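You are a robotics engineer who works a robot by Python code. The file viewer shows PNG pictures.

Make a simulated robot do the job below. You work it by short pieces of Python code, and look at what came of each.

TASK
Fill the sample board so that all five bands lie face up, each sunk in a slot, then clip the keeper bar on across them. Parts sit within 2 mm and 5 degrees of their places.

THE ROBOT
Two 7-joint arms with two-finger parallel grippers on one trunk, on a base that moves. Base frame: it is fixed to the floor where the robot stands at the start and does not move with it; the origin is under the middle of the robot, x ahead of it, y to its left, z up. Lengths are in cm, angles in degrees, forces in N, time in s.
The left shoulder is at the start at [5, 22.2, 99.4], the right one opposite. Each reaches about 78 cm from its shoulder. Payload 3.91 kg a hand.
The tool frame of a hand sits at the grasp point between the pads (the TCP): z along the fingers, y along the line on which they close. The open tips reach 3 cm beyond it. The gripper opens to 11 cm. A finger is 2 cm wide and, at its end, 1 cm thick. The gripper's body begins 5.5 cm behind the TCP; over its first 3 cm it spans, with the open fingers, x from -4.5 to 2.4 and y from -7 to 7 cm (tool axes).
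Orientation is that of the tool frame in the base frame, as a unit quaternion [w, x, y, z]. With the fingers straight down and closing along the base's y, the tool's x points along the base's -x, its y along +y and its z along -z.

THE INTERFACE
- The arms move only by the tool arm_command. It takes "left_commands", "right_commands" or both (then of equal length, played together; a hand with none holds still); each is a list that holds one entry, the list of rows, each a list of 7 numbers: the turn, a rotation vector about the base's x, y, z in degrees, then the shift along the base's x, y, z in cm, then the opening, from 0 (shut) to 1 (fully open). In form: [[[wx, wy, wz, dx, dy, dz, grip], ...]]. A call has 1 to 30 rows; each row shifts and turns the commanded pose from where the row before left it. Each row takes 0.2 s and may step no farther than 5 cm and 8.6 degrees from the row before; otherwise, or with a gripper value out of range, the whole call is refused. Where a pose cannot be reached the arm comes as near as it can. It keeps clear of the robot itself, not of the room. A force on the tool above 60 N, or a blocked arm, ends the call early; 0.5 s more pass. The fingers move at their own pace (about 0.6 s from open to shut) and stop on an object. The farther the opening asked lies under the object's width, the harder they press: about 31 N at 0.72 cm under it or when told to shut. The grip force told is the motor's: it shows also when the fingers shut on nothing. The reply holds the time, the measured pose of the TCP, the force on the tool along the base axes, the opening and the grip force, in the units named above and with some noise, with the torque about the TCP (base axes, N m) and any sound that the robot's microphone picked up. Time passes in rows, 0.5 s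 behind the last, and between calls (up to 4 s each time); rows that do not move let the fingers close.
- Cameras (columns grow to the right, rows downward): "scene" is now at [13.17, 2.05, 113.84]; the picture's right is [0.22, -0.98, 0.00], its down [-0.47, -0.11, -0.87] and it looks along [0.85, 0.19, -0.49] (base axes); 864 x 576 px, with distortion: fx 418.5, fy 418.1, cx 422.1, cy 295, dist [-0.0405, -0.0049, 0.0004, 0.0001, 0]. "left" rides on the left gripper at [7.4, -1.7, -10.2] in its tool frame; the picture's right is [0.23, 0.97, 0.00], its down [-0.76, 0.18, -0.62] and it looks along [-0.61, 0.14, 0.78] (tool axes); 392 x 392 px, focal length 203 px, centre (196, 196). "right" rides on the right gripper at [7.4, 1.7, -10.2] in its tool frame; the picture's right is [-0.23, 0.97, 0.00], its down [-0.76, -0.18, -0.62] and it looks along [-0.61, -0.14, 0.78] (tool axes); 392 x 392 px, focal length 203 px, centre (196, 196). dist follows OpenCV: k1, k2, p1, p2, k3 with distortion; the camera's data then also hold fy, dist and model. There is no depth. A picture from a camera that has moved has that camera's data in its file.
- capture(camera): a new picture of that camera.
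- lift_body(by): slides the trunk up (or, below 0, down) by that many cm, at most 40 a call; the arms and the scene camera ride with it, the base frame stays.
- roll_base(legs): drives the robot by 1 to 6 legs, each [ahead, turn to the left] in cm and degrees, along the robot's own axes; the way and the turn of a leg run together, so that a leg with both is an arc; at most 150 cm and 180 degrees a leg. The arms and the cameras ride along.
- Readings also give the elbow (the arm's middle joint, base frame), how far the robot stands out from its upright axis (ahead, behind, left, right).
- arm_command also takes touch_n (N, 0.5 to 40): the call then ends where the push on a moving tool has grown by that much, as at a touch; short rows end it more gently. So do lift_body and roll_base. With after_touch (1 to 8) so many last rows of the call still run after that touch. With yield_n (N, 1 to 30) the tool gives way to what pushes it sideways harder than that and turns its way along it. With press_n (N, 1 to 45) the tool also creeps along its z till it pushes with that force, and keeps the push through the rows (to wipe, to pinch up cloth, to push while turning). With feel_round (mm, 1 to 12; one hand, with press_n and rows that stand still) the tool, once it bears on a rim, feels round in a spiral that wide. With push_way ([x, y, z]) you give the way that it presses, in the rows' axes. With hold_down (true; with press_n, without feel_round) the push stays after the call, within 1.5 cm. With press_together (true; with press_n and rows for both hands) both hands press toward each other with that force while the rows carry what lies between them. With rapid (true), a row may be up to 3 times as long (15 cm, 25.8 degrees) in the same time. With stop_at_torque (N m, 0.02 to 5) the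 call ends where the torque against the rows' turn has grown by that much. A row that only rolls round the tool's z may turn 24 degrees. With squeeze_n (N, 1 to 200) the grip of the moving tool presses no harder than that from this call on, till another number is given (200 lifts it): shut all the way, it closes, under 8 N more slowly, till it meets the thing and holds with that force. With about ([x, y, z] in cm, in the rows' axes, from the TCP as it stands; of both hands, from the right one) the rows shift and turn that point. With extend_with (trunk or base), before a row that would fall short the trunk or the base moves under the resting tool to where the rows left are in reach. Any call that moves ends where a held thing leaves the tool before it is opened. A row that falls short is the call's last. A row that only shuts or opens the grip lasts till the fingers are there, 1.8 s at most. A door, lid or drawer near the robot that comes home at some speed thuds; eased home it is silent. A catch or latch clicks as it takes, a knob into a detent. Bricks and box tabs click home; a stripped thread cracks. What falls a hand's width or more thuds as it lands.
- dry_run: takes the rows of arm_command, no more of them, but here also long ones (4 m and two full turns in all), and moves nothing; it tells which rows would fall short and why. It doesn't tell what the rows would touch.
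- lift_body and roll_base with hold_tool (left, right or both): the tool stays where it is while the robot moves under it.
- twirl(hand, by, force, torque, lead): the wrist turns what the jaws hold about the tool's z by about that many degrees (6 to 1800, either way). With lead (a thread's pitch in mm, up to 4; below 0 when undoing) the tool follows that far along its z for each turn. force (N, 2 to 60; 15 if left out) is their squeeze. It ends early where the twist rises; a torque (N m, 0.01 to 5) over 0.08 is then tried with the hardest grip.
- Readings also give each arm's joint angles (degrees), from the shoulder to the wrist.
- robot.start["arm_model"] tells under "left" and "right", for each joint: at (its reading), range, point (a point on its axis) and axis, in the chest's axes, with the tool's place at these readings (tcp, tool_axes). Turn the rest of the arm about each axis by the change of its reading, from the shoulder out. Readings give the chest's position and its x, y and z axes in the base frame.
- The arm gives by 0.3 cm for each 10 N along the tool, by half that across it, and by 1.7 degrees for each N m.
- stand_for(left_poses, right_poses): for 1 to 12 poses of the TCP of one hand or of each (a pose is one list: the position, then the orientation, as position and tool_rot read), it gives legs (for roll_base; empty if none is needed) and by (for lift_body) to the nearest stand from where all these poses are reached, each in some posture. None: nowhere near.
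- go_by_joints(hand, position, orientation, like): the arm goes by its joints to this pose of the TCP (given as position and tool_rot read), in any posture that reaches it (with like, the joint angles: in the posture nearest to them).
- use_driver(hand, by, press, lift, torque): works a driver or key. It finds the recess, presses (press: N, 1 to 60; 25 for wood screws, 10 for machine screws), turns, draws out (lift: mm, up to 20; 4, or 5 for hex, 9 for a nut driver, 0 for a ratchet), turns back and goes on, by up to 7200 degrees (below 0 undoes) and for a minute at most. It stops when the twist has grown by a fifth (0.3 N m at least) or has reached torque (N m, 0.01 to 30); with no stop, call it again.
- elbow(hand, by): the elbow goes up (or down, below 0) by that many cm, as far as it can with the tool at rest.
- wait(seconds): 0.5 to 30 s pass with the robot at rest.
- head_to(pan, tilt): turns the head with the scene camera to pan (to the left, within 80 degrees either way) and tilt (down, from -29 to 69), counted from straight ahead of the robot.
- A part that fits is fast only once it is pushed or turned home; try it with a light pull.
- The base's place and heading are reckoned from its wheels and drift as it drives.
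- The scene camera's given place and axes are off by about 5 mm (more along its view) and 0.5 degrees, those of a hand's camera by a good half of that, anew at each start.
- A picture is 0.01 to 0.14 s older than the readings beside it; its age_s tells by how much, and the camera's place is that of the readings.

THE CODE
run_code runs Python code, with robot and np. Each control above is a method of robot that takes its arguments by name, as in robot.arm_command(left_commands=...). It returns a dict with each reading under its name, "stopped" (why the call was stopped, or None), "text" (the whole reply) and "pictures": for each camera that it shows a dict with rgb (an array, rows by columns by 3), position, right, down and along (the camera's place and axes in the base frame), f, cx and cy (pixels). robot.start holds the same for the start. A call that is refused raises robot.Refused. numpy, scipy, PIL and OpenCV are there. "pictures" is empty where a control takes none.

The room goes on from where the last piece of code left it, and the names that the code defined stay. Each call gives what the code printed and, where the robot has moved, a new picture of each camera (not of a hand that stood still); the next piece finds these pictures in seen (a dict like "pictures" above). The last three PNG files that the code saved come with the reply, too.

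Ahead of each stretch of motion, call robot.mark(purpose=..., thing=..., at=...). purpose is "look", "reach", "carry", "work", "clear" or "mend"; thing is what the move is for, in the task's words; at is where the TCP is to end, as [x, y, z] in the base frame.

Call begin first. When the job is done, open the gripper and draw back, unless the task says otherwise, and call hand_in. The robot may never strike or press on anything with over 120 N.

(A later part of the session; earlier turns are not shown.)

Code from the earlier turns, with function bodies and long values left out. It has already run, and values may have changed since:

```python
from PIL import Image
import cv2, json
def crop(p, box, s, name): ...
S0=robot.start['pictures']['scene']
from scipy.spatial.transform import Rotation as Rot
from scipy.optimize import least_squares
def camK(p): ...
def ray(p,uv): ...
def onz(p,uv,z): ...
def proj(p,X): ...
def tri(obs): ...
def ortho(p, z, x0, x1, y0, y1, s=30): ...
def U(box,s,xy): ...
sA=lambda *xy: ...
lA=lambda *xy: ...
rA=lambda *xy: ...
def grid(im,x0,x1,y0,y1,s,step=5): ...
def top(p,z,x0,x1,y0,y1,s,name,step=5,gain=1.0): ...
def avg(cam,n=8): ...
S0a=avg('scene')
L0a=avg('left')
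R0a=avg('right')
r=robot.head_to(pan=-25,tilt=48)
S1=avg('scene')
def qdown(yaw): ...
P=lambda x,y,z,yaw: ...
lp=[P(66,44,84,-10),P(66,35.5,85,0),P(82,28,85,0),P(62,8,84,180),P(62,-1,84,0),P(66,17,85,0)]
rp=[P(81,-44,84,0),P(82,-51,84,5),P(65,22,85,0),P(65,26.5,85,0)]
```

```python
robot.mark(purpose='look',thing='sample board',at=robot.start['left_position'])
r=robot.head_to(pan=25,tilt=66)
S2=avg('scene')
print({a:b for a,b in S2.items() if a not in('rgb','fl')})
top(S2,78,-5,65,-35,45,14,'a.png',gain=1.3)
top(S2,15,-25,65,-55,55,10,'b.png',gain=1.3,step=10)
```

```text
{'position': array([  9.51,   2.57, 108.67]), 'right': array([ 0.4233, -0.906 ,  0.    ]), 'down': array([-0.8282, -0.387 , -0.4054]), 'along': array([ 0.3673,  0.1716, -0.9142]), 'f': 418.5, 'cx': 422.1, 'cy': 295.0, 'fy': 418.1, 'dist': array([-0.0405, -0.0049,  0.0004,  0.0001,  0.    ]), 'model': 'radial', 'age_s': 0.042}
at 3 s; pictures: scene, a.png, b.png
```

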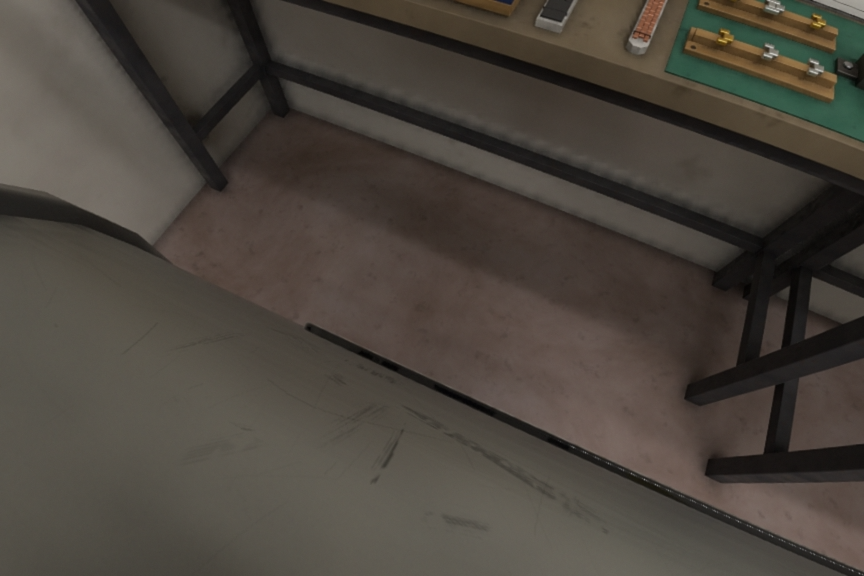

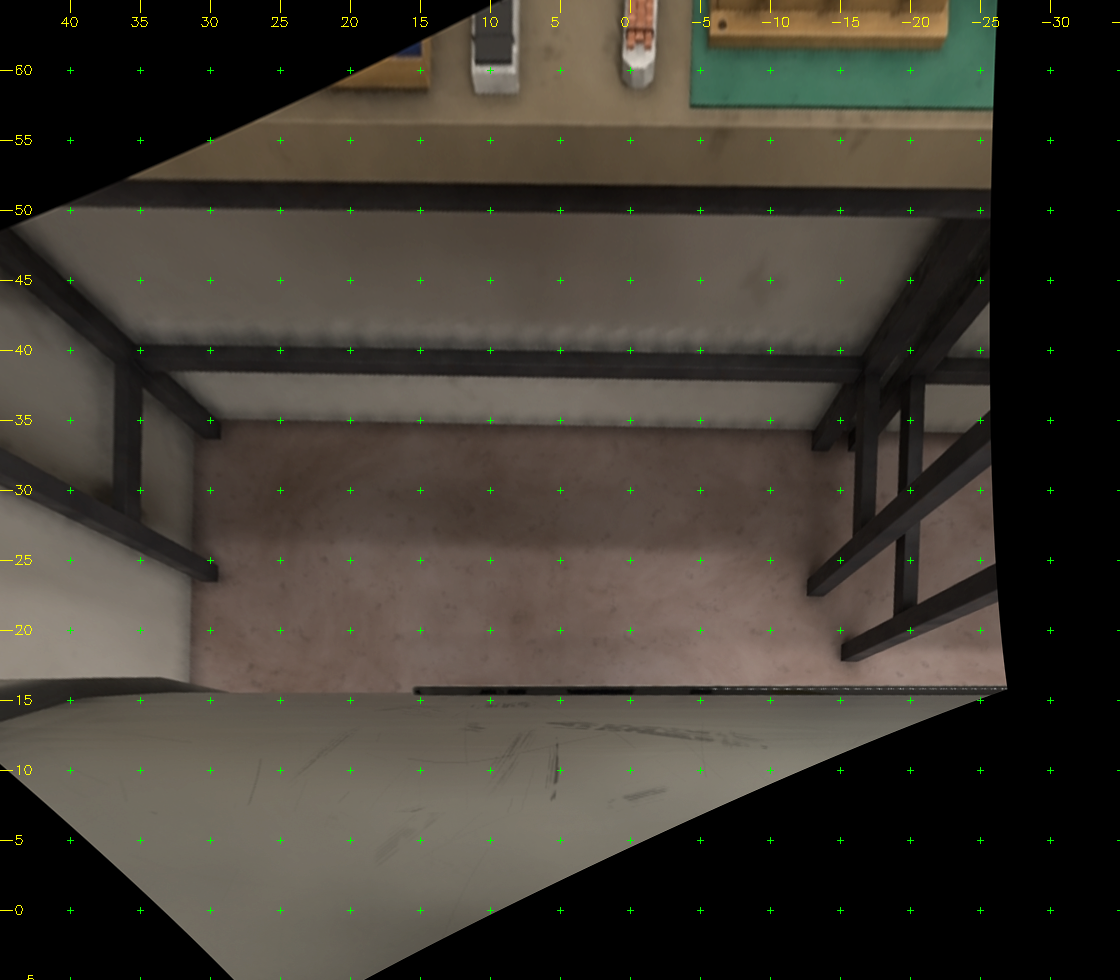

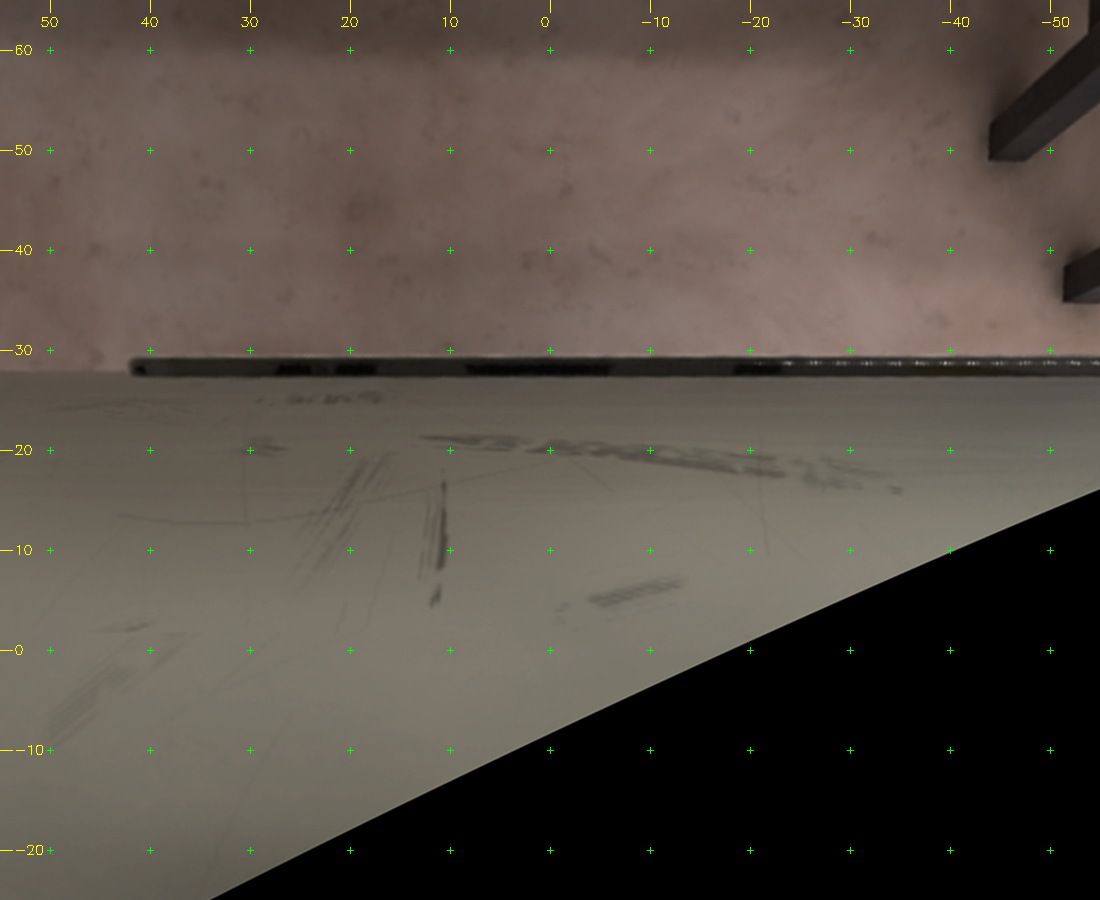

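```python
AM=robot.start['arm_model']
def fk(h,q,full=False):
    m=AM[h]; R=np.eye(3); t=np.zeros(3); pts=[]
    for i in range(7):
        a=np.array(m['axis'][i]);a/=np.linalg.norm(a); p=np.array(m['point'][i])
        pts.append(R@p+t)
        Ri=Rot.from_rotvec(a*np.radians(q[i]-m['at'][i])).as_matrix()
        t=R@(p-Ri@p)+t; R=R@Ri
    T=np.array(m['tool_axes']).T
    return (R@np.array(m['tcp'])+t, R@T)+((np.array(pts),) if full else ())
def Rz(a): return Rot.from_euler('z',a,degrees=True).as_matrix()
RD=np.diag([-1.,1,-1])
def ik(h,p,R,q0,w=0.02):
    rg=np.array(AM[h]['range']); q0=np.clip(q0,rg[:,0]+.01,rg[:,1]-.01)
    def f(q):
        a,B=fk(h,q); return np.r_[a-p,20*Rot.from_matrix(B@R.T).as_rotvec(),w*0.1*(q-q0)]
    s=least_squares(f,q0,bounds=(rg[:,0],rg[:,1]),max_nfev=40)
    return s.x,np.linalg.norm(s.fun[:6])
def sim(h,stand,cz,path,q0):
    bx,by,hd=stand; q=np.array(q0,float); p,R=fk(h,q); B=Rz(hd); o=np.array([bx,by,cz])
    cur=np.r_[B@p+o,hd+np.degrees(np.arctan2(-R[1,0],-R[0,0]))]
    for t in path:
        t=np.array(t,float); n=int(max(np.linalg.norm(t[:3]-cur[:3])/6,abs(t[3]-cur[3])/15))+1; e=0
        for k in range(1,n+1):
            c=cur+(t-cur)*k/n
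            q,ee=ik(h,B.T@(c[:3]-o),B.T@Rz(c[3])@RD,q); e=max(e,ee)
        cur=t; print(t,np.round(q),'err %.2f %.2f'%(e,ee),'elbow',np.round(B@fk(h,q,True)[2][3]+o))
def ony(p,uv,y):
    c,v=ray(p,uv); return c+v*((y-c[1])/v[:,1])[:,None]
print(ony(S0,[(773,322),(787,170),(790,120)],-37.5))
for st in [(32,0,15)]:
    sim('left',st,99.4,[(64,44,92,-10),(66,44,84,-10),(64,35,85,0),(61,8,90,90),(61,8,84,90),(64,17,85,-90),(61,-1,84,0),(65,31,85,0),(82,28,85,90),(66,26,85,90)],robot.start['left_joint angles'])
    sim('right',st,99.4,[(64,-25,98,0),(78,-50,92,8),(80,-50,84,8),(64,-40,95,0),(60,-10,95,0),(64,26,86,0)],robot.start['right_joint angles'])
```

```text
[[ 73.51149673 -37.5         81.3124382 ]
 [ 84.67362088 -37.5        101.10132075]
 [ 88.51984238 -37.5        107.74417192]]
[ 64.  44.  92. -10.] [-30. 127.  30. 100. 121. -80.   1.] err 0.00 0.00 elbow [ 36.  48. 115.]
[ 66.  44.  84. -10.] [-42. 129.  29.  99. 117. -68.   2.] err 0.00 0.00 elbow [ 39.  48. 113.]
[64. 35. 85.  0.] [-37. 136.  30. 114. 119. -63.  28.] err 0.00 0.00 elbow [ 40.  46. 116.]
[61.  8. 90. 90.] [-66. 147.  87. 126. 111. -75. 167.] err 5.61 5.61 elbow [ 50.  43. 110.]
[61.  8. 84. 90.] [-66. 147.  76. 129. 104. -65. 167.] err 6.16 6.16 elbow [ 50.  43. 110.]
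[ 64.  17.  85. -90.] [-66. 147.  74. 119. 106. -77. -24.] err 5.71 0.74 elbow [ 50.  43. 109.]
[61. -1. 84.  0.] [-66. 147.  77. 133. 103. -55.  81.] err 12.71 12.71 elbow [ 50.  43. 110.]
[65. 31. 85.  0.] [-65. 128.  68. 114. 103. -83.  43.] err 8.89 0.00 elbow [ 43.  49. 107.]
[82. 28. 85. 90.] [-66. 147.  63.  84. 111. -70. 120.] err 4.76 4.76 elbow [ 51.  43. 109.]
[66. 26. 85. 90.] [-59. 138.  62. 114. 108. -76. 139.] err 1.58 0.00 elbow [ 46.  46. 110.]
[ 64. -25.  98.   0.] [ 164.   84. -124.  131.  -57.  115. -113.] err 0.01 0.01 elbow [ 52. -48. 104.]
[ 78. -50.  92.   8.] [  52.   96.  -34.   87.  -90.  107. -172.] err 4.09 3.81 elbow [ 50. -49. 102.]
[ 80. -50.  84.   8.] [  38.   96.  -38.   87.  -90.   90. -172.] err 3.75 3.69 elbow [ 50. -49. 102.]
[ 64. -40.  95.   0.] [  86.  113.  -56.  120.  -72.  115. -154.] err 1.55 0.00 elbow [ 40. -50. 101.]
[ 60. -10.  95.   0.] [ 97.  49. -58. 138. -58. 110. -69.] err 0.08 0.00 elbow [ 68. -36. 103.]
[64. 26. 86.  0.] [ 94. -17. -83.  66. -88.  96. -81.] err 0.00 0.00 elbow [ 67.  -3. 102.]
at 3 s; pictures: none, as the robot has not moved
```

```python
robot.mark(purpose='reach',thing='bands',at=[72.5,9.3,106.5])
r=robot.roll_base(legs=[[33,14]])
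print(r['text'])
S3=avg('scene');L3=avg('left');R3=avg('right'); st3=r
top(S3,81.3,48,90,-8,50,25,'a.png',gain=1.3)
```

```text
time: 5.3
left_position: [57.26, 52.09, 105.89]
left_tool_rot: [0.0, -0.124, 0.992, 0.0]
left_wrist_force: [0.3, -0.1, -0.3]
left_ft_torque: [0.03, 0.0, 0.01]
left_opening: 10.99
left_grasp_force: 0.1
left_joint angles: [-7.4, 125.4, 25.9, 89.8, 126.2, -103.8, 14.9]
left_elbow: [29.57, 50.69, 116.85]
right_position: [72.21, 9.29, 106.46]
right_tool_rot: [0.0, -0.124, 0.992, -0.001]
right_wrist_force: [0.1, 0.6, 0.2]
right_ft_torque: [-0.03, 0.02, -0.01]
right_opening: 10.97
right_grasp_force: 0.1
right_joint angles: [115.7, 16.5, -74.0, 81.2, -66.9, 115.2, -106.5]
right_elbow: [69.47, -16.27, 112.71]
trunk travel left (down, up): [-23.6, 24.7]
robot x, y, heading: [32.12, 3.99, 14.5]
stands out: [44.5, 29.3, 52.8, 35.6]
chest position: [32.17, 3.89, 99.42]
chest axes: [[0.9691, 0.2466, 0.0003], [-0.2466, 0.9691, 0.0], [-0.0002, -0.0001, 1.0]]
head pan, tilt: [25.1, 66.1]
at 5 s; pictures: scene, right, left, a.png
```

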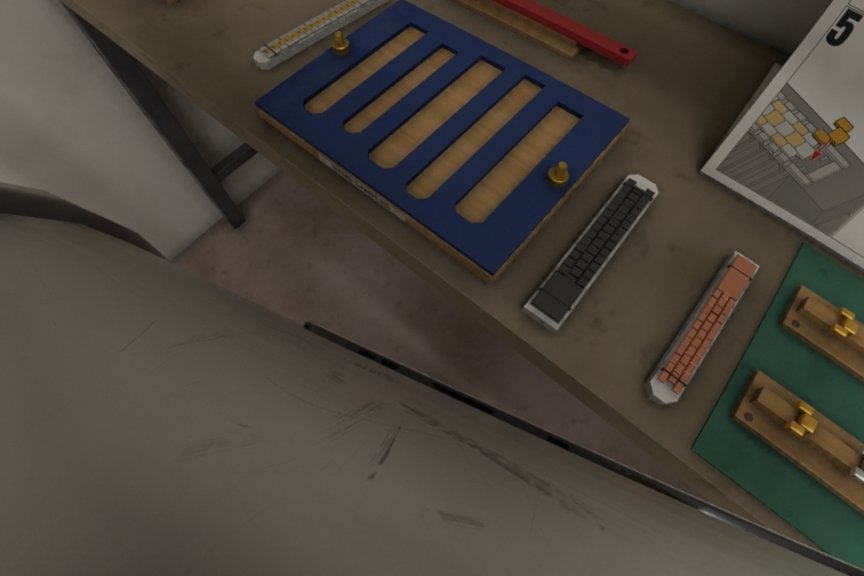

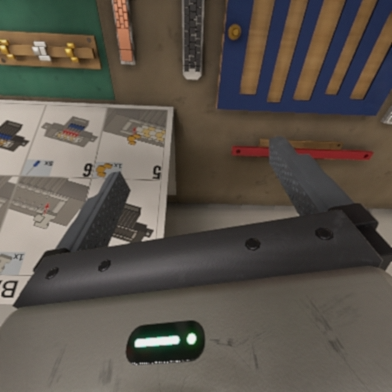

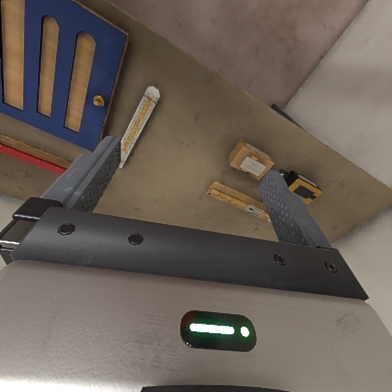

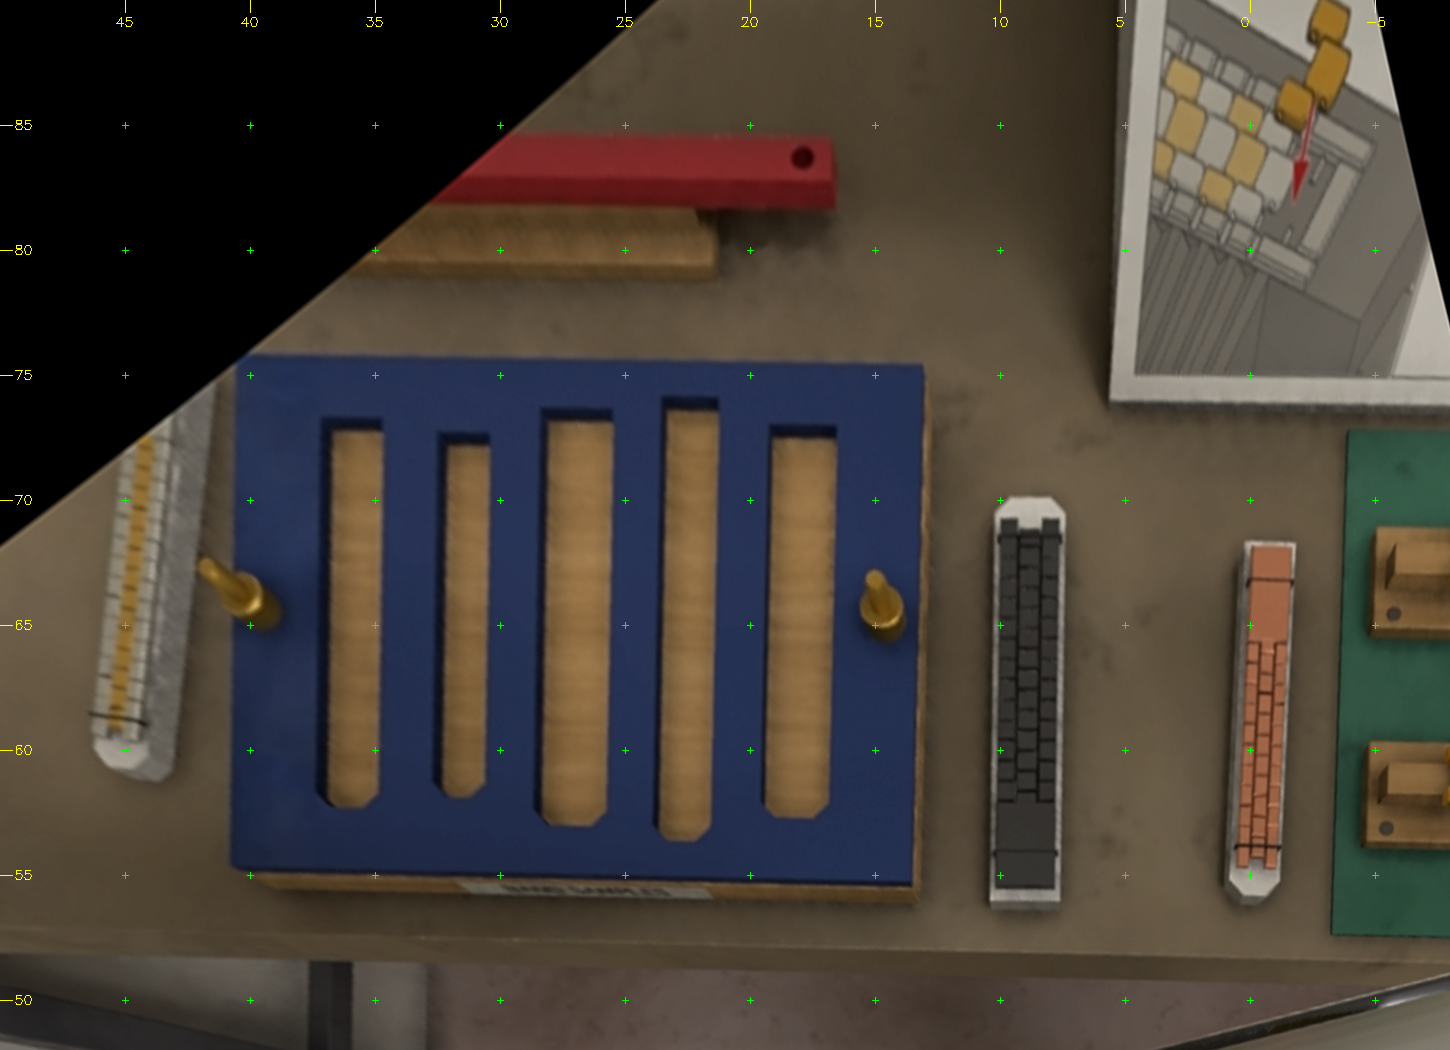

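```python
robot.mark(purpose='look',thing='bands',at=st3['right_position'])
r=robot.head_to(pan=-50,tilt=38)
S4=avg('scene')
Image.fromarray(S4['rgb']).save('a.png')
top(S4,81.3,66,96,-62,-28,40,'b.png',gain=1.2)
robot.mark(purpose='look',thing='sample board',at=st3['right_position'])
r=robot.head_to(pan=14,tilt=48)
S5=avg('scene')
top(S5,81.3,48,90,-8,50,25,'c.png',gain=1.3)
```

```text
at 9 s; pictures: scene, a.png, b.png, c.png
```

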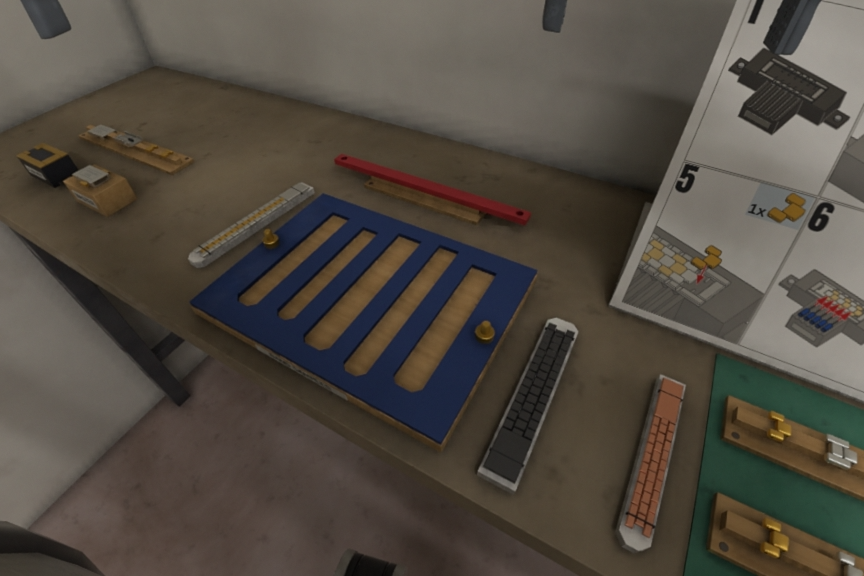

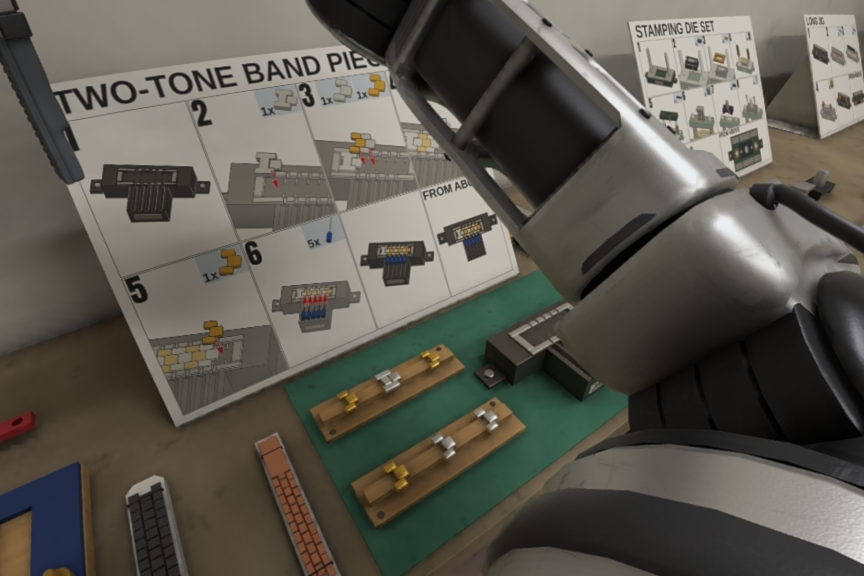

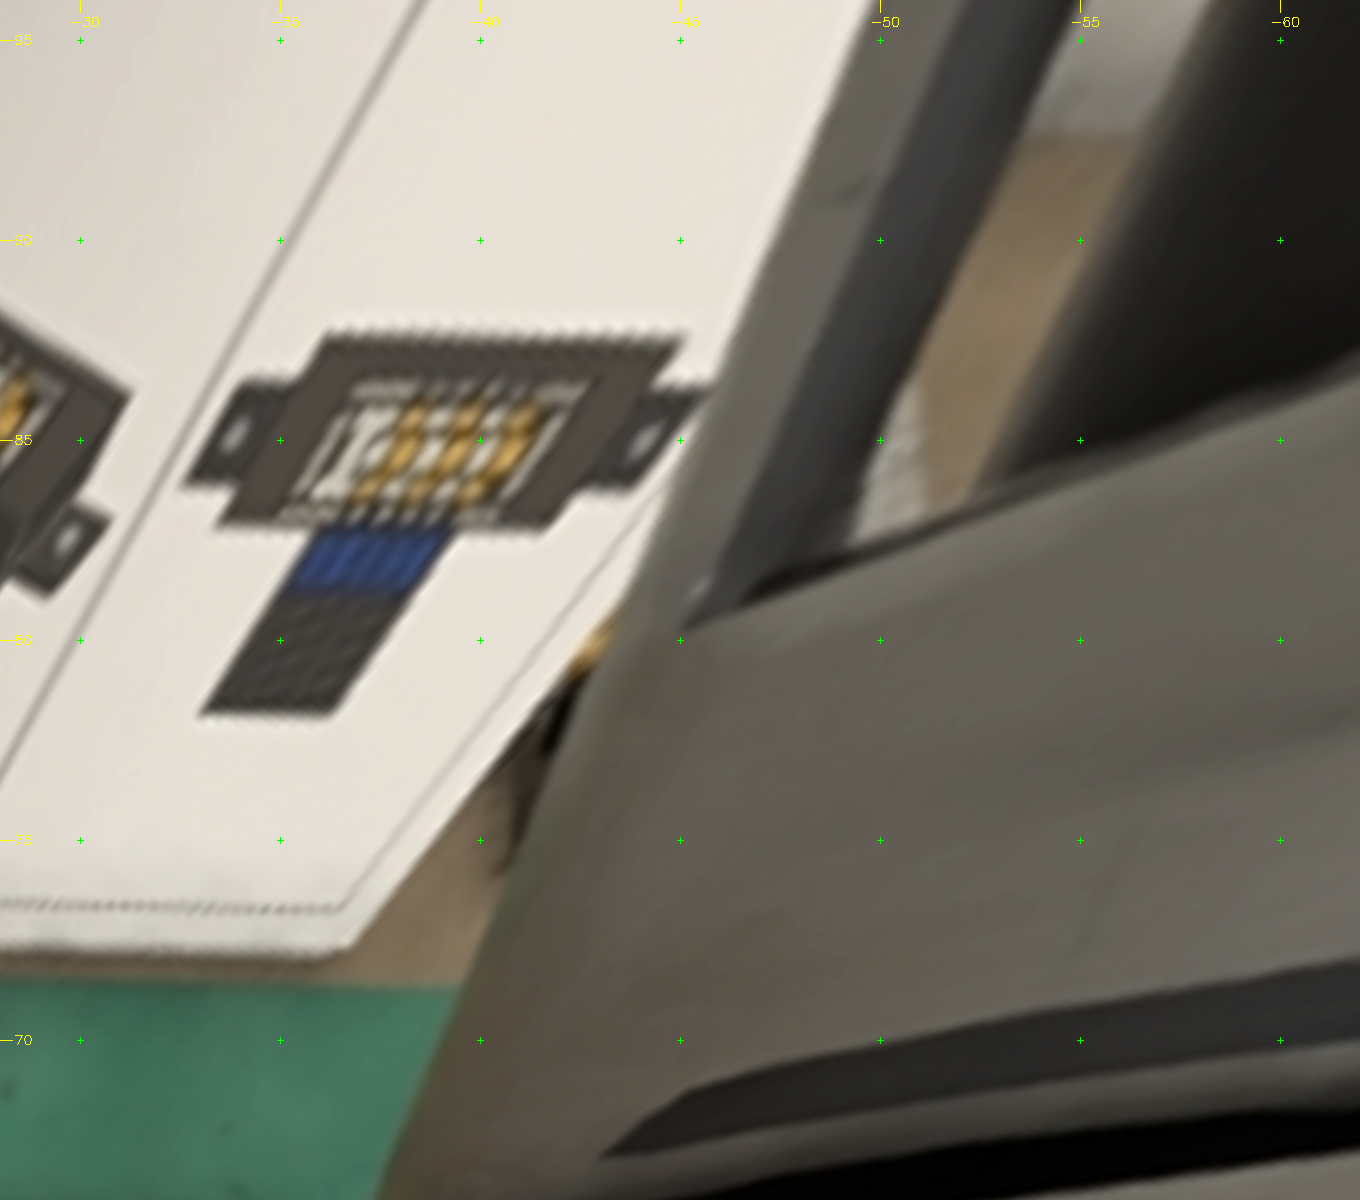

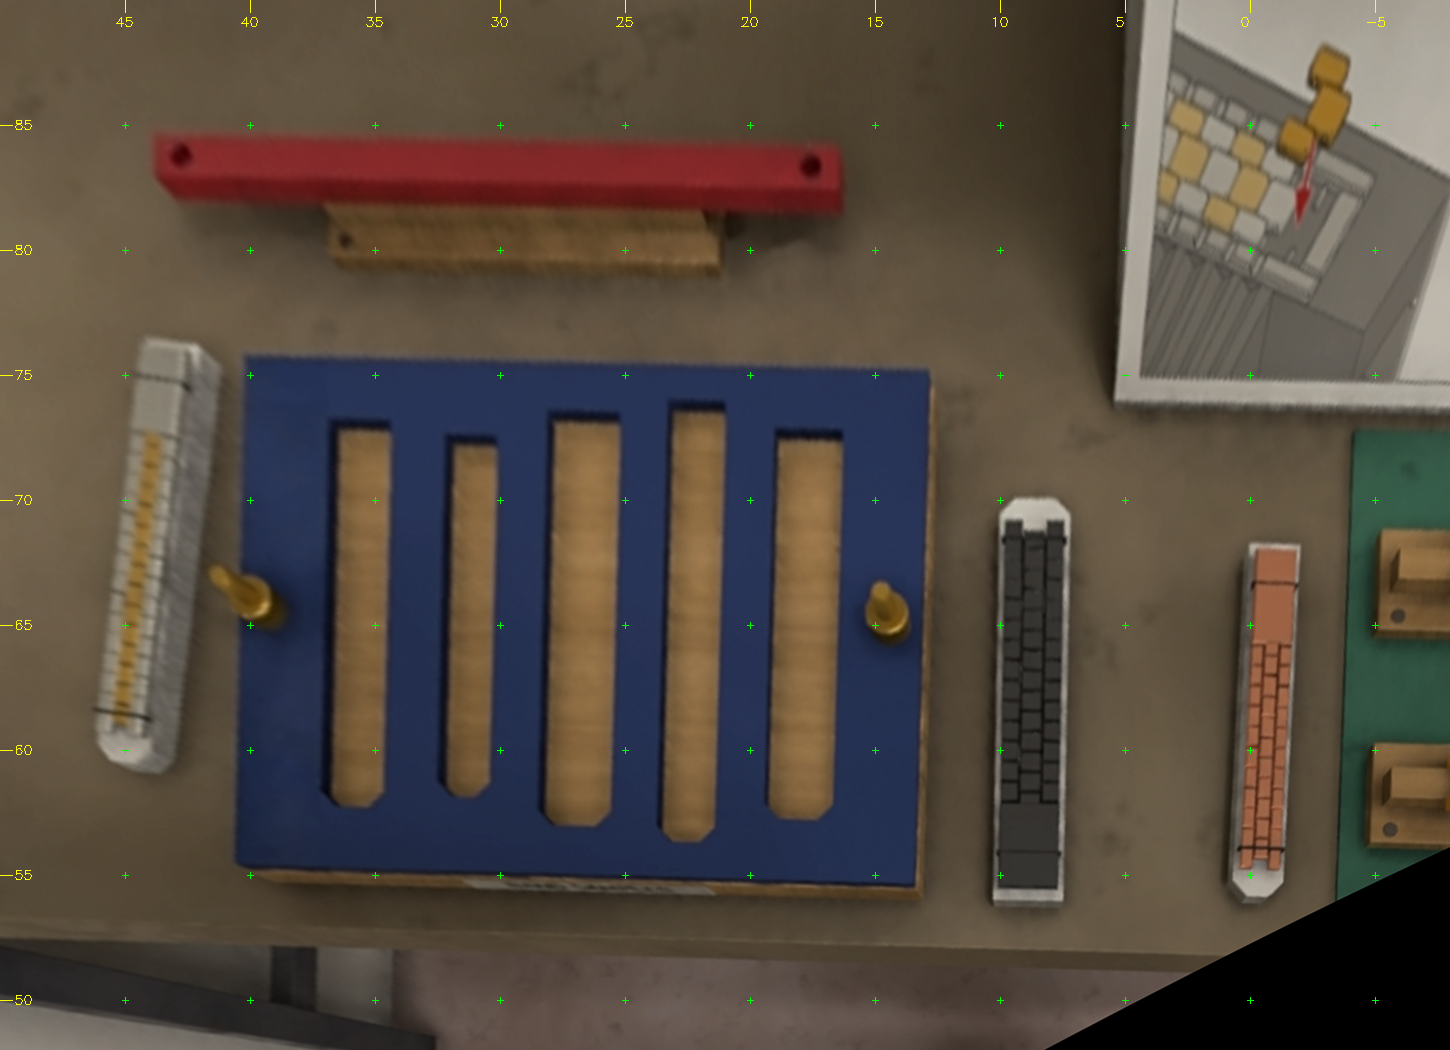

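```python
np.set_printoptions(precision=3,suppress=True,linewidth=160)
def rel(a,b):
    _,_,Ra,ca=camK(a);_,_,Rb,cb=camK(b); return Ra@(cb-ca),Rot.from_matrix(Ra@Rb.T).as_rotvec(degrees=True)
print(rel(S2,R0a),rel(S3,R3)); print(rel(S2,L0a),rel(S3,L3))
top(R3,81.3,55,90,-8,50,22,'a.png')
top(L3,81.3,52,90,20,55,25,'b.png')
crop(S5,(380,230,720,560),3.5,'c.png')
```

```text
(array([ 14.83 , -20.354,   0.286]), array([ -25.949,   18.494, -143.929])) (array([ 14.873, -20.246,   0.255]), array([ -26.066,   18.413, -143.988]))
(array([-24.445, -33.062,   6.578]), array([  -9.129,   21.668, -168.154])) (array([-24.465, -33.095,   6.587]), array([  -9.159,   21.685, -168.118]))
at 9 s; pictures: a.png, b.png, c.png
```

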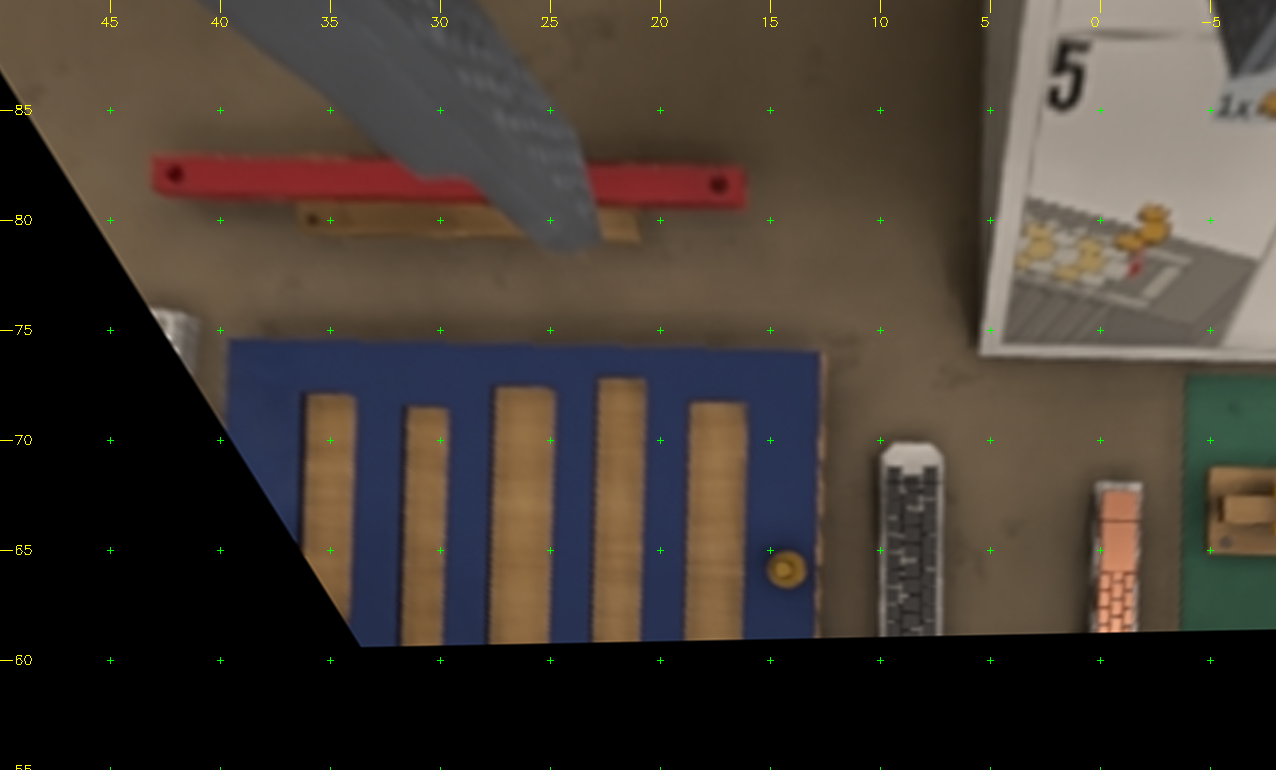

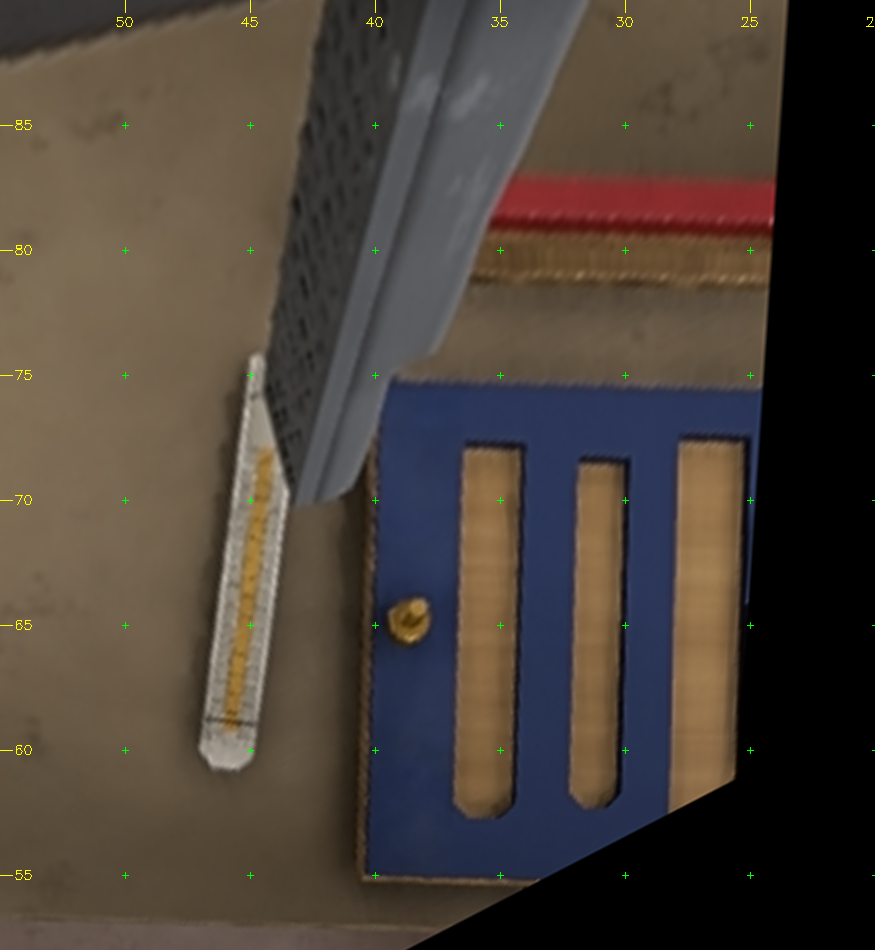

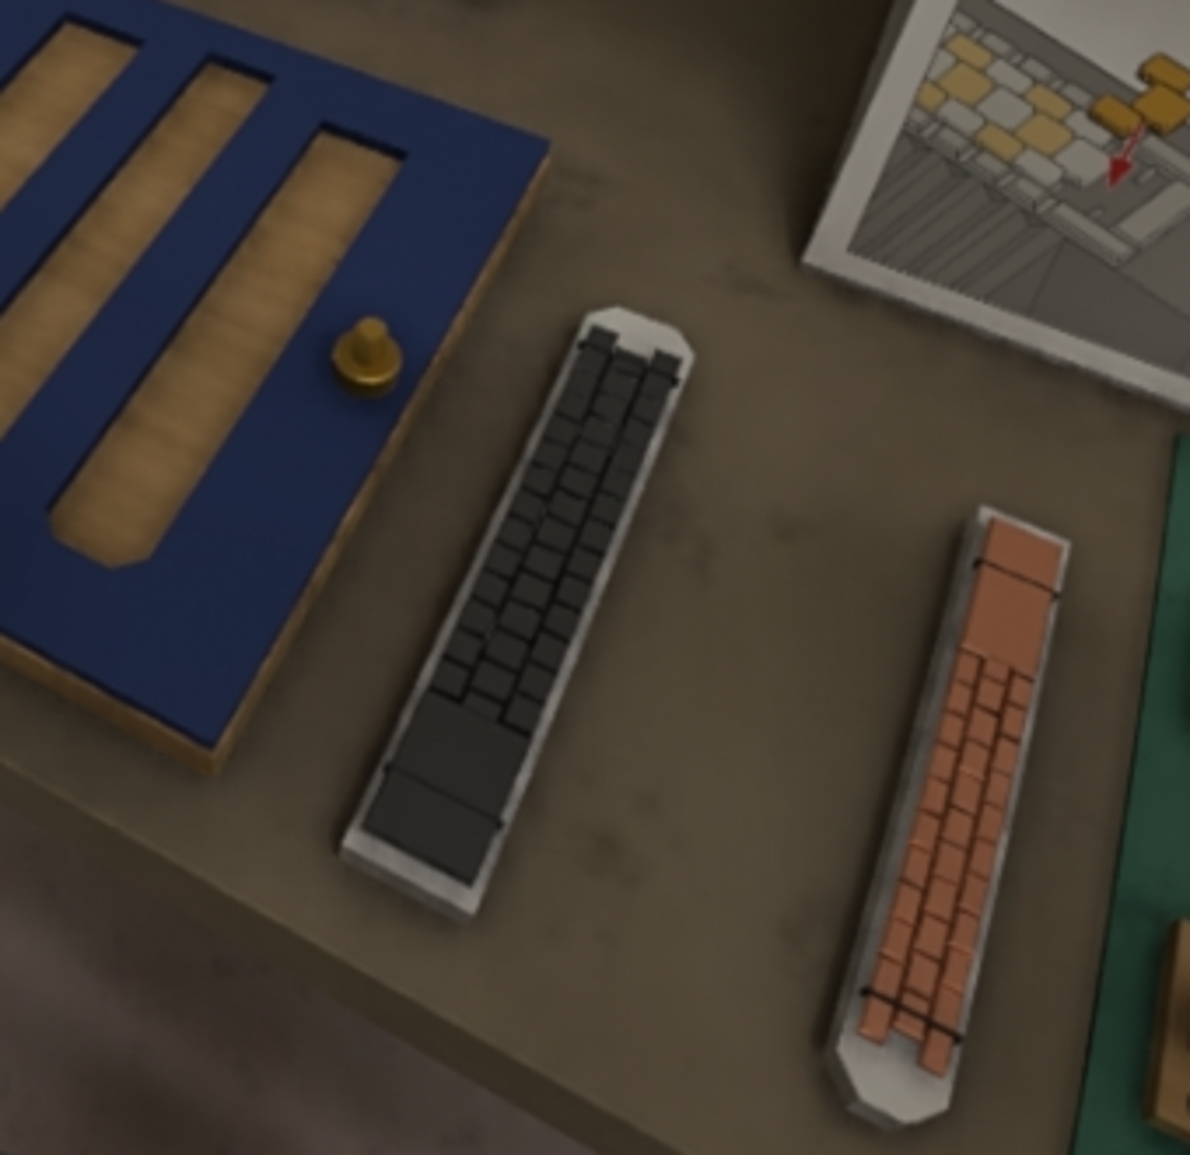

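```python
from scipy.ndimage import map_coordinates, gaussian_filter1d
PAR={};PRI={}
def setp(k,v,s):
    PAR[k]=np.array(v,float); PRI[k]=(np.array(v,float),np.broadcast_to(np.array(s,float),np.shape(v)).copy())
setp('cam_scene',[0]*8,[.5,.5,.5,.5,.5,.8,.3,.2])
for h in('left','right'): setp('cam_'+h,[0]*8,[.3,.3,.3,.3,.3,.4,.3,.2])
setp('drift0',[0,0,0],[1,1,1])
setp('board',[64.6,26.4,82.0,-1.3,19.8,26.6,0.5],[5,5,5,5,5,5,.3])   # x,y,ztop,yaw,L,W,depth
for i,(y,w,l) in enumerate([(8.9,2.45,15.1),(4.55,2.02,14.1),(.15,2.82,16.2),(-4.4,2.22,17.2),(-8.8,2.62,15.2)]):
    setp('slot%d'%(i+1),[0,y,l,w,.6],[.3,1,1,1,.15])
# bands: x,y,ztop,yaw (0: chamfer toward -x),L,W,h,chamfer
setp('black',[62.05,8.7,81.4,179,16.1,2.75,1.0,.6],[5,5,5,10,1,1,.3,.15])
setp('copper',[61.1,-0.6,81.4,-3.5,14.1,1.97,1.0,.6],[5,5,5,10,1,1,.3,.15])
setp('two',[67.8,44.4,81.4,-7,17.0,2.15,1.0,.6],[5,5,5,10,1,1,.3,.15])
setp('keeper',[81.3,28.9,82.9,89,26.0,1.5,1.0,0],[5,5,5,10,1,1,.3,.001])
setp('mat',[62.5,-29,80.5,-1.3,20,50.5,0.1,0],[5,5,5,10,2,3,.05,.001])
VIEWS={}
def addview(n,p,cam,objs,drift=None,sig=(.04,.03)):
    VIEWS[n]=dict(p=p,cam=cam,objs=objs,drift=drift,KR=camK(p),obs={},pts=[])
    setp('v_'+n,[0]*6,[sig[0]]*3+[sig[1]]*3)
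def rv(v): return cv2.Rodrigues(np.radians(np.array(v,float)))[0]
def vcam(n,P=None):
    P=P or PAR; V=VIEWS[n]; K,d,R,c=V['KR']; e=P['cam_'+V['cam']]; w=P['v_'+n]
    c=c+R.T@(e[3:6]+w[3:]); R=rv(e[:3]+w[:3])@R
    if V['drift']:
        g=P[V['drift']]; Z=rv([0,0,g[2]]); o=np.array([60,10,0.]); c=Z@(c-o)+o+[g[0],g[1],0]; R=R@Z.T
    K=K.copy(); K[0,0]*=1+e[6]/100; K[1,1]*=1+e[6]/100
    return K,d,R,c
def cp(n):
    K,d,R,c=vcam(n); p=dict(VIEWS[n]['p']); p.update(f=K[0,0],fy=K[1,1],position=c,right=R[0],down=R[1],along=R[2]); return p
def pj(C,X):
    K,d,R,c=C; Y=(X-c)@R.T; n=Y[:,:2]/np.maximum(Y[:,2:],1e-3); x,y=n.T; r2=np.minimum(x*x+y*y,3); k=1+d[0]*r2+d[1]*r2*r2
    xd=x*k+2*d[2]*x*y+d[3]*(r2+2*x*x); yd=y*k+d[2]*(r2+2*y*y)+2*d[3]*x*y
    return np.c_[K[0,0]*xd+K[0,2],K[1,1]*yd+K[1,2]]
def outline(L,W,c):
    l,w=L/2,W/2
    return np.array([[l,-w],[l,w],[-l+c,w],[-l,w-c],[-l,-w+c],[-l+c,-w]])
def poly(o,P,n=None):
    # returns top vertices, down vector
    if o.startswith('slot'):
        b=P['board'];s=P[o];xy=outline(s[2],s[3],s[4])+s[:2]
    elif o=='board':
        b=P[o];xy=outline(b[4],b[5],0)
    else:
        b=P[o];xy=outline(b[4],b[5],b[7])
    return np.c_[xy,np.zeros(6)]@rv([0,0,b[3]]).T+b[:3],np.array([0,0,-b[6]])
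def feat(o,im):
    R,G,B=im[...,0],im[...,1],im[...,2]
    if o=='board': return B*.5-R
    if o.startswith('slot'): return R-B*.5
    if o.startswith('keeper'): return R-1.5*G
    if o=='mat': return G*.7-R
    return B-.3*R
def detect(n,rng=3.0,objs=None,thr=3.0):
    V=VIEWS[n];C=vcam(n);im=V['p'].get('fl',V['p']['rgb']).astype(np.float32);H,W=im.shape[:2]
    for o in (objs or V['objs']):
        T,dn=poly(o,PAR,n);F=feat(o,im);out=[]
        for i in range(6):
            a,b=T[i],T[(i+1)%6];L=np.linalg.norm(b-a)
            if L<.2: continue
            no=np.cross(b-a,-dn);no/=np.linalg.norm(no)
            face=(C[3]-a)@no*(-1 if o.startswith('slot') else 1)>0
            lv=1. if face else 0.
            ts=np.array([.5]) if L<1.0 else np.linspace(.3/L,1-.3/L,max(2,int(L/(.35 if L<4 else .7))))
            X=a+np.outer(ts,b-a)+dn*lv
            u=pj(C,X);tg=pj(C,X+(b-a)/L*.05)-u;tg/=np.linalg.norm(tg,axis=1,keepdims=True)+1e-12
            nn=np.c_[tg[:,1],-tg[:,0]];nn*=np.sign(np.sum(nn*(pj(C,X+no*.05)-u),1))[:,None]
            s=np.arange(-rng-2,rng+2.01,.1)
            for t,uu,n2 in zip(ts,u,nn):
                if not(4<uu[0]<W-5 and 4<uu[1]<H-5): continue
                if V.get('mask') is not None and V['mask'][int(uu[1]),int(uu[0])]: continue
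                q=uu+np.outer(s,n2);pr=map_coordinates(F,[q[:,1],q[:,0]],order=1,mode='nearest')
                g=-gaussian_filter1d(pr,5,order=1)*10;g=g[20:-20];k=g.argmax()
                if g[k]<thr or k==0 or k==len(g)-1: continue
                wgt=1.
                if lv==1 and not(o.startswith('slot') or o=='board'): wgt=.4
                out.append([i,t,lv,*(uu+s[20+k]*n2),*n2,wgt])
        V['obs'][o]=np.array(out).reshape(-1,8)
def vres(n,P,split=False):
    V=VIEWS[n];C=vcam(n,P);rs={}
    for o,A in V['obs'].items():
        if not len(A): continue
        T,dn=poly(o,P,n);i=A[:,0].astype(int)
        X=T[i]+(T[(i+1)%6]-T[i])*A[:,1:2]+dn*A[:,2:3]
        sg={'board':-1,'mat':0}.get(o,0 if o.startswith('keeper') else 1)
        rs[o]=(np.sum((pj(C,X)-A[:,3:5])*A[:,5:7],1)+sg*P['cam_'+V['cam']][7])*A[:,7]
    for j,(fn,uv,w) in enumerate(V['pts']):
        rs['pt%d'%j]=(pj(C,fn(P).reshape(1,3))[0]-uv)*w
    return rs if split else (np.concatenate(list(rs.values())) if rs else np.zeros(0))
def solve(views=None,keys=None,it=6,sig=.35):
    views=views or list(VIEWS); keys=keys or [k for k in PAR if not k.startswith('v_') or k[2:] in views]
    off={};N=0
    for k in keys: off[k]=N;N+=len(PAR[k])
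    for _ in range(it):
        Hh=np.zeros((N,N));g=np.zeros(N)
        for k in keys:
            sl=slice(off[k],off[k]+len(PAR[k]));m,s=PRI[k];Hh[sl,sl]+=np.diag(1/s**2);g[sl]+=(PAR[k]-m)/s**2
        for n in views:
            V=VIEWS[n];r=vres(n,PAR)
            if not len(r): continue
            w=1/(1+(r/.4)**2)/sig**2
            ks=[k for k in keys if k in V['obs'] or k in('board','v_'+n,'cam_'+V['cam'],V['drift']) or k in V.get('dep',())]
            idx=[];J=[]
            for k in ks:
                for j in range(len(PAR[k])):
                    Q=dict(PAR);Q[k]=PAR[k].copy();Q[k][j]+=1e-4;J.append((vres(n,Q)-r)/1e-4);idx.append(off[k]+j)
            J=np.array(J).T;Hh[np.ix_(idx,idx)]+=J.T@(J*w[:,None]);g[idx]+=J.T@(w*r)
        d=-np.linalg.solve(Hh,g)
        for k in keys: PAR[k]=PAR[k]+d[off[k]:off[k]+len(PAR[k])]
    sd=np.sqrt(np.diag(np.linalg.inv(Hh)))
    return {k:sd[off[k]:off[k]+len(PAR[k])] for k in keys}
def overlay(n,name,box=None,s=3,objs=None,dots=True):
    V=VIEWS[n];C=vcam(n);im=V['p']['rgb'];box=box or (0,0,im.shape[1],im.shape[0])
    im=cv2.resize(im[box[1]:box[3],box[0]:box[2]],None,fx=s,fy=s,interpolation=cv2.INTER_CUBIC)
    f=lambda u:np.round(((u-box[:2]+.5)*s-.5)*16).astype(np.int32)
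    for o in objs or V['objs']:
        T,dn=poly(o,PAR,n)
        X=np.concatenate([np.linspace(T[i],T[(i+1)%6],12) for i in range(6)])
        cv2.polylines(im,[f(np.clip(pj(C,X),-3000,3000))],True,(0,255,0),1,cv2.LINE_AA,4)
        if dots:
            for a in V['obs'].get(o,[]): cv2.circle(im,tuple(map(int,f(a[3:5]))),20,(255,0,255),-1,cv2.LINE_AA,4)
    Image.fromarray(im).save(name)
def report(sd,views=None):
    for k in sd:
        if not k.startswith('v_'): print(k,PAR[k],'+-',np.round(sd[k],2))
    for n in views or VIEWS:
        r=vres(n,PAR); print(n,len(r),'med %.2f'%np.median(abs(r)),'out %.2f'%np.mean(abs(r)>.8),PAR['v_'+n])
BO=['board']+['slot%d'%i for i in range(1,6)]
addview('S5',S5,'scene',BO+['black','copper','two','keeper','mat'])
addview('S3',S3,'scene',BO+['black','copper','two','keeper','mat'])
addview('S4',S4,'scene',['board','black','copper','keeper','mat'])
addview('R3',R3,'right',BO+['black','copper','keeper','mat'])
addview('L3',L3,'left',BO+['two','keeper'])
addview('S0',S0a,'scene',BO+['black','copper','two','keeper','mat'],'drift0')
addview('S1',S1,'scene',BO+['black','copper','keeper','mat'],'drift0')
addview('S2',S2,'scene',['black','copper','mat'],'drift0')
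addview('R0',R0a,'right',BO+['copper','mat'],'drift0')
addview('L0',L0a,'left',BO+['two','black'],'drift0')
def mk(shape,polys,d=5):
    m=np.zeros(shape[:2],np.uint8)
    for p in polys: cv2.fillPoly(m,[np.array(p,np.int32)],1)
    return cv2.dilate(m,np.ones((2*d+1,2*d+1),np.uint8))
MR=mk((392,392),[[(0,310),(40,252),(58,247),(110,173),(120,171),(130,190),(110,245),(298,213),(270,165),(270,138),(285,138),(350,203),(365,205),(392,235),(392,392),(0,392)]],3)
ML=mk((392,392),[[(0,215),(30,198),(42,196),(80,152),(95,150),(106,135),(121,138),(121,165),(92,212),(279,241),(259,190),(262,173),(275,170),(325,235),(335,247),(350,250),(370,298),(392,310),(392,392),(0,392)]],3)
for n in('R0','R3'):VIEWS[n]['mask']=MR
for n in('L0','L3'):VIEWS[n]['mask']=ML
VIEWS['S4']['mask']=mk((576,864),[[(310,0),(530,260),(575,305),(555,325),(628,395),(628,435),(540,480),(480,576),(864,576),(864,0)]])
import time;t0=time.time()
for rng in(7,4,2):
    for n in VIEWS: detect(n,rng)
    sd=solve(it=5)
print(time.time()-t0);report(sd)
overlay('S5','a.png',(170,130,730,570),2.5);overlay('R3','b.png',(80,0,392,180),4);overlay('L3','c.png',(0,0,200,200),5)
```

```text
14.363800764083862
cam_scene [ 0.251  0.825 -0.302  0.117  0.195  0.008 -0.014  0.229] +- [0.03 0.05 0.06 0.04 0.06 0.09 0.1  0.04]
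cam_left [ 0.29  -0.314 -0.089  0.187  0.127 -0.702 -0.106  0.21 ] +- [0.12 0.1  0.09 0.19 0.17 0.15 0.25 0.03]
cam_right [ 0.346  0.184 -0.206  0.298 -0.112 -0.316 -0.209  0.389] +- [0.09 0.06 0.07 0.06 0.14 0.15 0.24 0.03]
drift0 [-0.489 -0.142  0.069] +- [0.18 0.06 0.04]
board [64.371 26.741 81.659 -1.495 19.967 26.977  0.478] +- [0.17 0.13 0.22 0.08 0.11 0.15 0.01]
slot1 [-0.007  8.841 15.111  2.454  0.61 ] +- [0.01 0.05 0.09 0.02 0.03]
slot2 [-0.007  4.419 14.107  2.054  0.609] +- [0.01 0.03 0.08 0.02 0.03]
slot3 [-0.014 -0.006 16.126  2.862  0.607] +- [0.01 0.01 0.09 0.02 0.02]
slot4 [-0.018 -4.432 17.144  2.26   0.613] +- [0.01 0.03 0.1  0.02 0.02]
slot5 [-0.021 -8.858 15.128  2.662  0.6  ] +- [0.01 0.05 0.09 0.02 0.02]
black [ 61.926   8.951  80.723 179.248  15.73    2.813   0.959   0.596] +- [0.15 0.05 0.22 0.08 0.09 0.02 0.04 0.02]
copper [61.105 -0.489 80.713 -2.435 13.76   2.028  0.706  0.752] +- [0.15 0.06 0.22 0.09 0.1  0.02 0.05 0.07]
two [67.786 45.08  80.745 -7.344 16.957  2.211  0.881  0.641] +- [0.19 0.23 0.22 0.13 0.12 0.04 0.03 0.07]
keeper [81.748 29.82  81.934 88.574 26.647  1.553  0.759 -0.   ] +- [0.26 0.15 0.22 0.09 0.16 0.04 0.03 0.  ]
mat [ 62.263 -29.028  79.973  -1.521  20.627  50.266   0.142  -0.   ] +- [0.15 0.21 0.23 0.08 0.12 0.29 0.02 0.  ]
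S5 667 med 0.07 out 0.00 [ 0.012 -0.02  -0.002  0.019  0.011  0.005]
S3 605 med 0.07 out 0.00 [-0.016 -0.021 -0.026 -0.     0.005  0.001]
S4 204 med 0.08 out 0.00 [ 0.     0.017 -0.005  0.002 -0.019 -0.007]
R3 391 med 0.09 out 0.00 [ 0.016 -0.044 -0.027  0.035  0.013 -0.006]
L3 242 med 0.10 out 0.00 [-0.001  0.018  0.008 -0.001 -0.003 -0.017]
S0 763 med 0.08 out 0.01 [ 0.027  0.     0.027 -0.01   0.022  0.006]
S1 527 med 0.09 out 0.01 [ 0.     0.02   0.006 -0.009 -0.009 -0.009]
S2 93 med 0.06 out 0.01 [-0.021  0.01  -0.002 -0.002 -0.01   0.004]
R0 284 med 0.08 out 0.01 [-0.01   0.047  0.023 -0.032 -0.015  0.004]
L0 141 med 0.15 out 0.02 [ 0.006 -0.024 -0.009  0.003  0.004  0.013]
at 9 s; pictures: a.png, b.png, c.png
```

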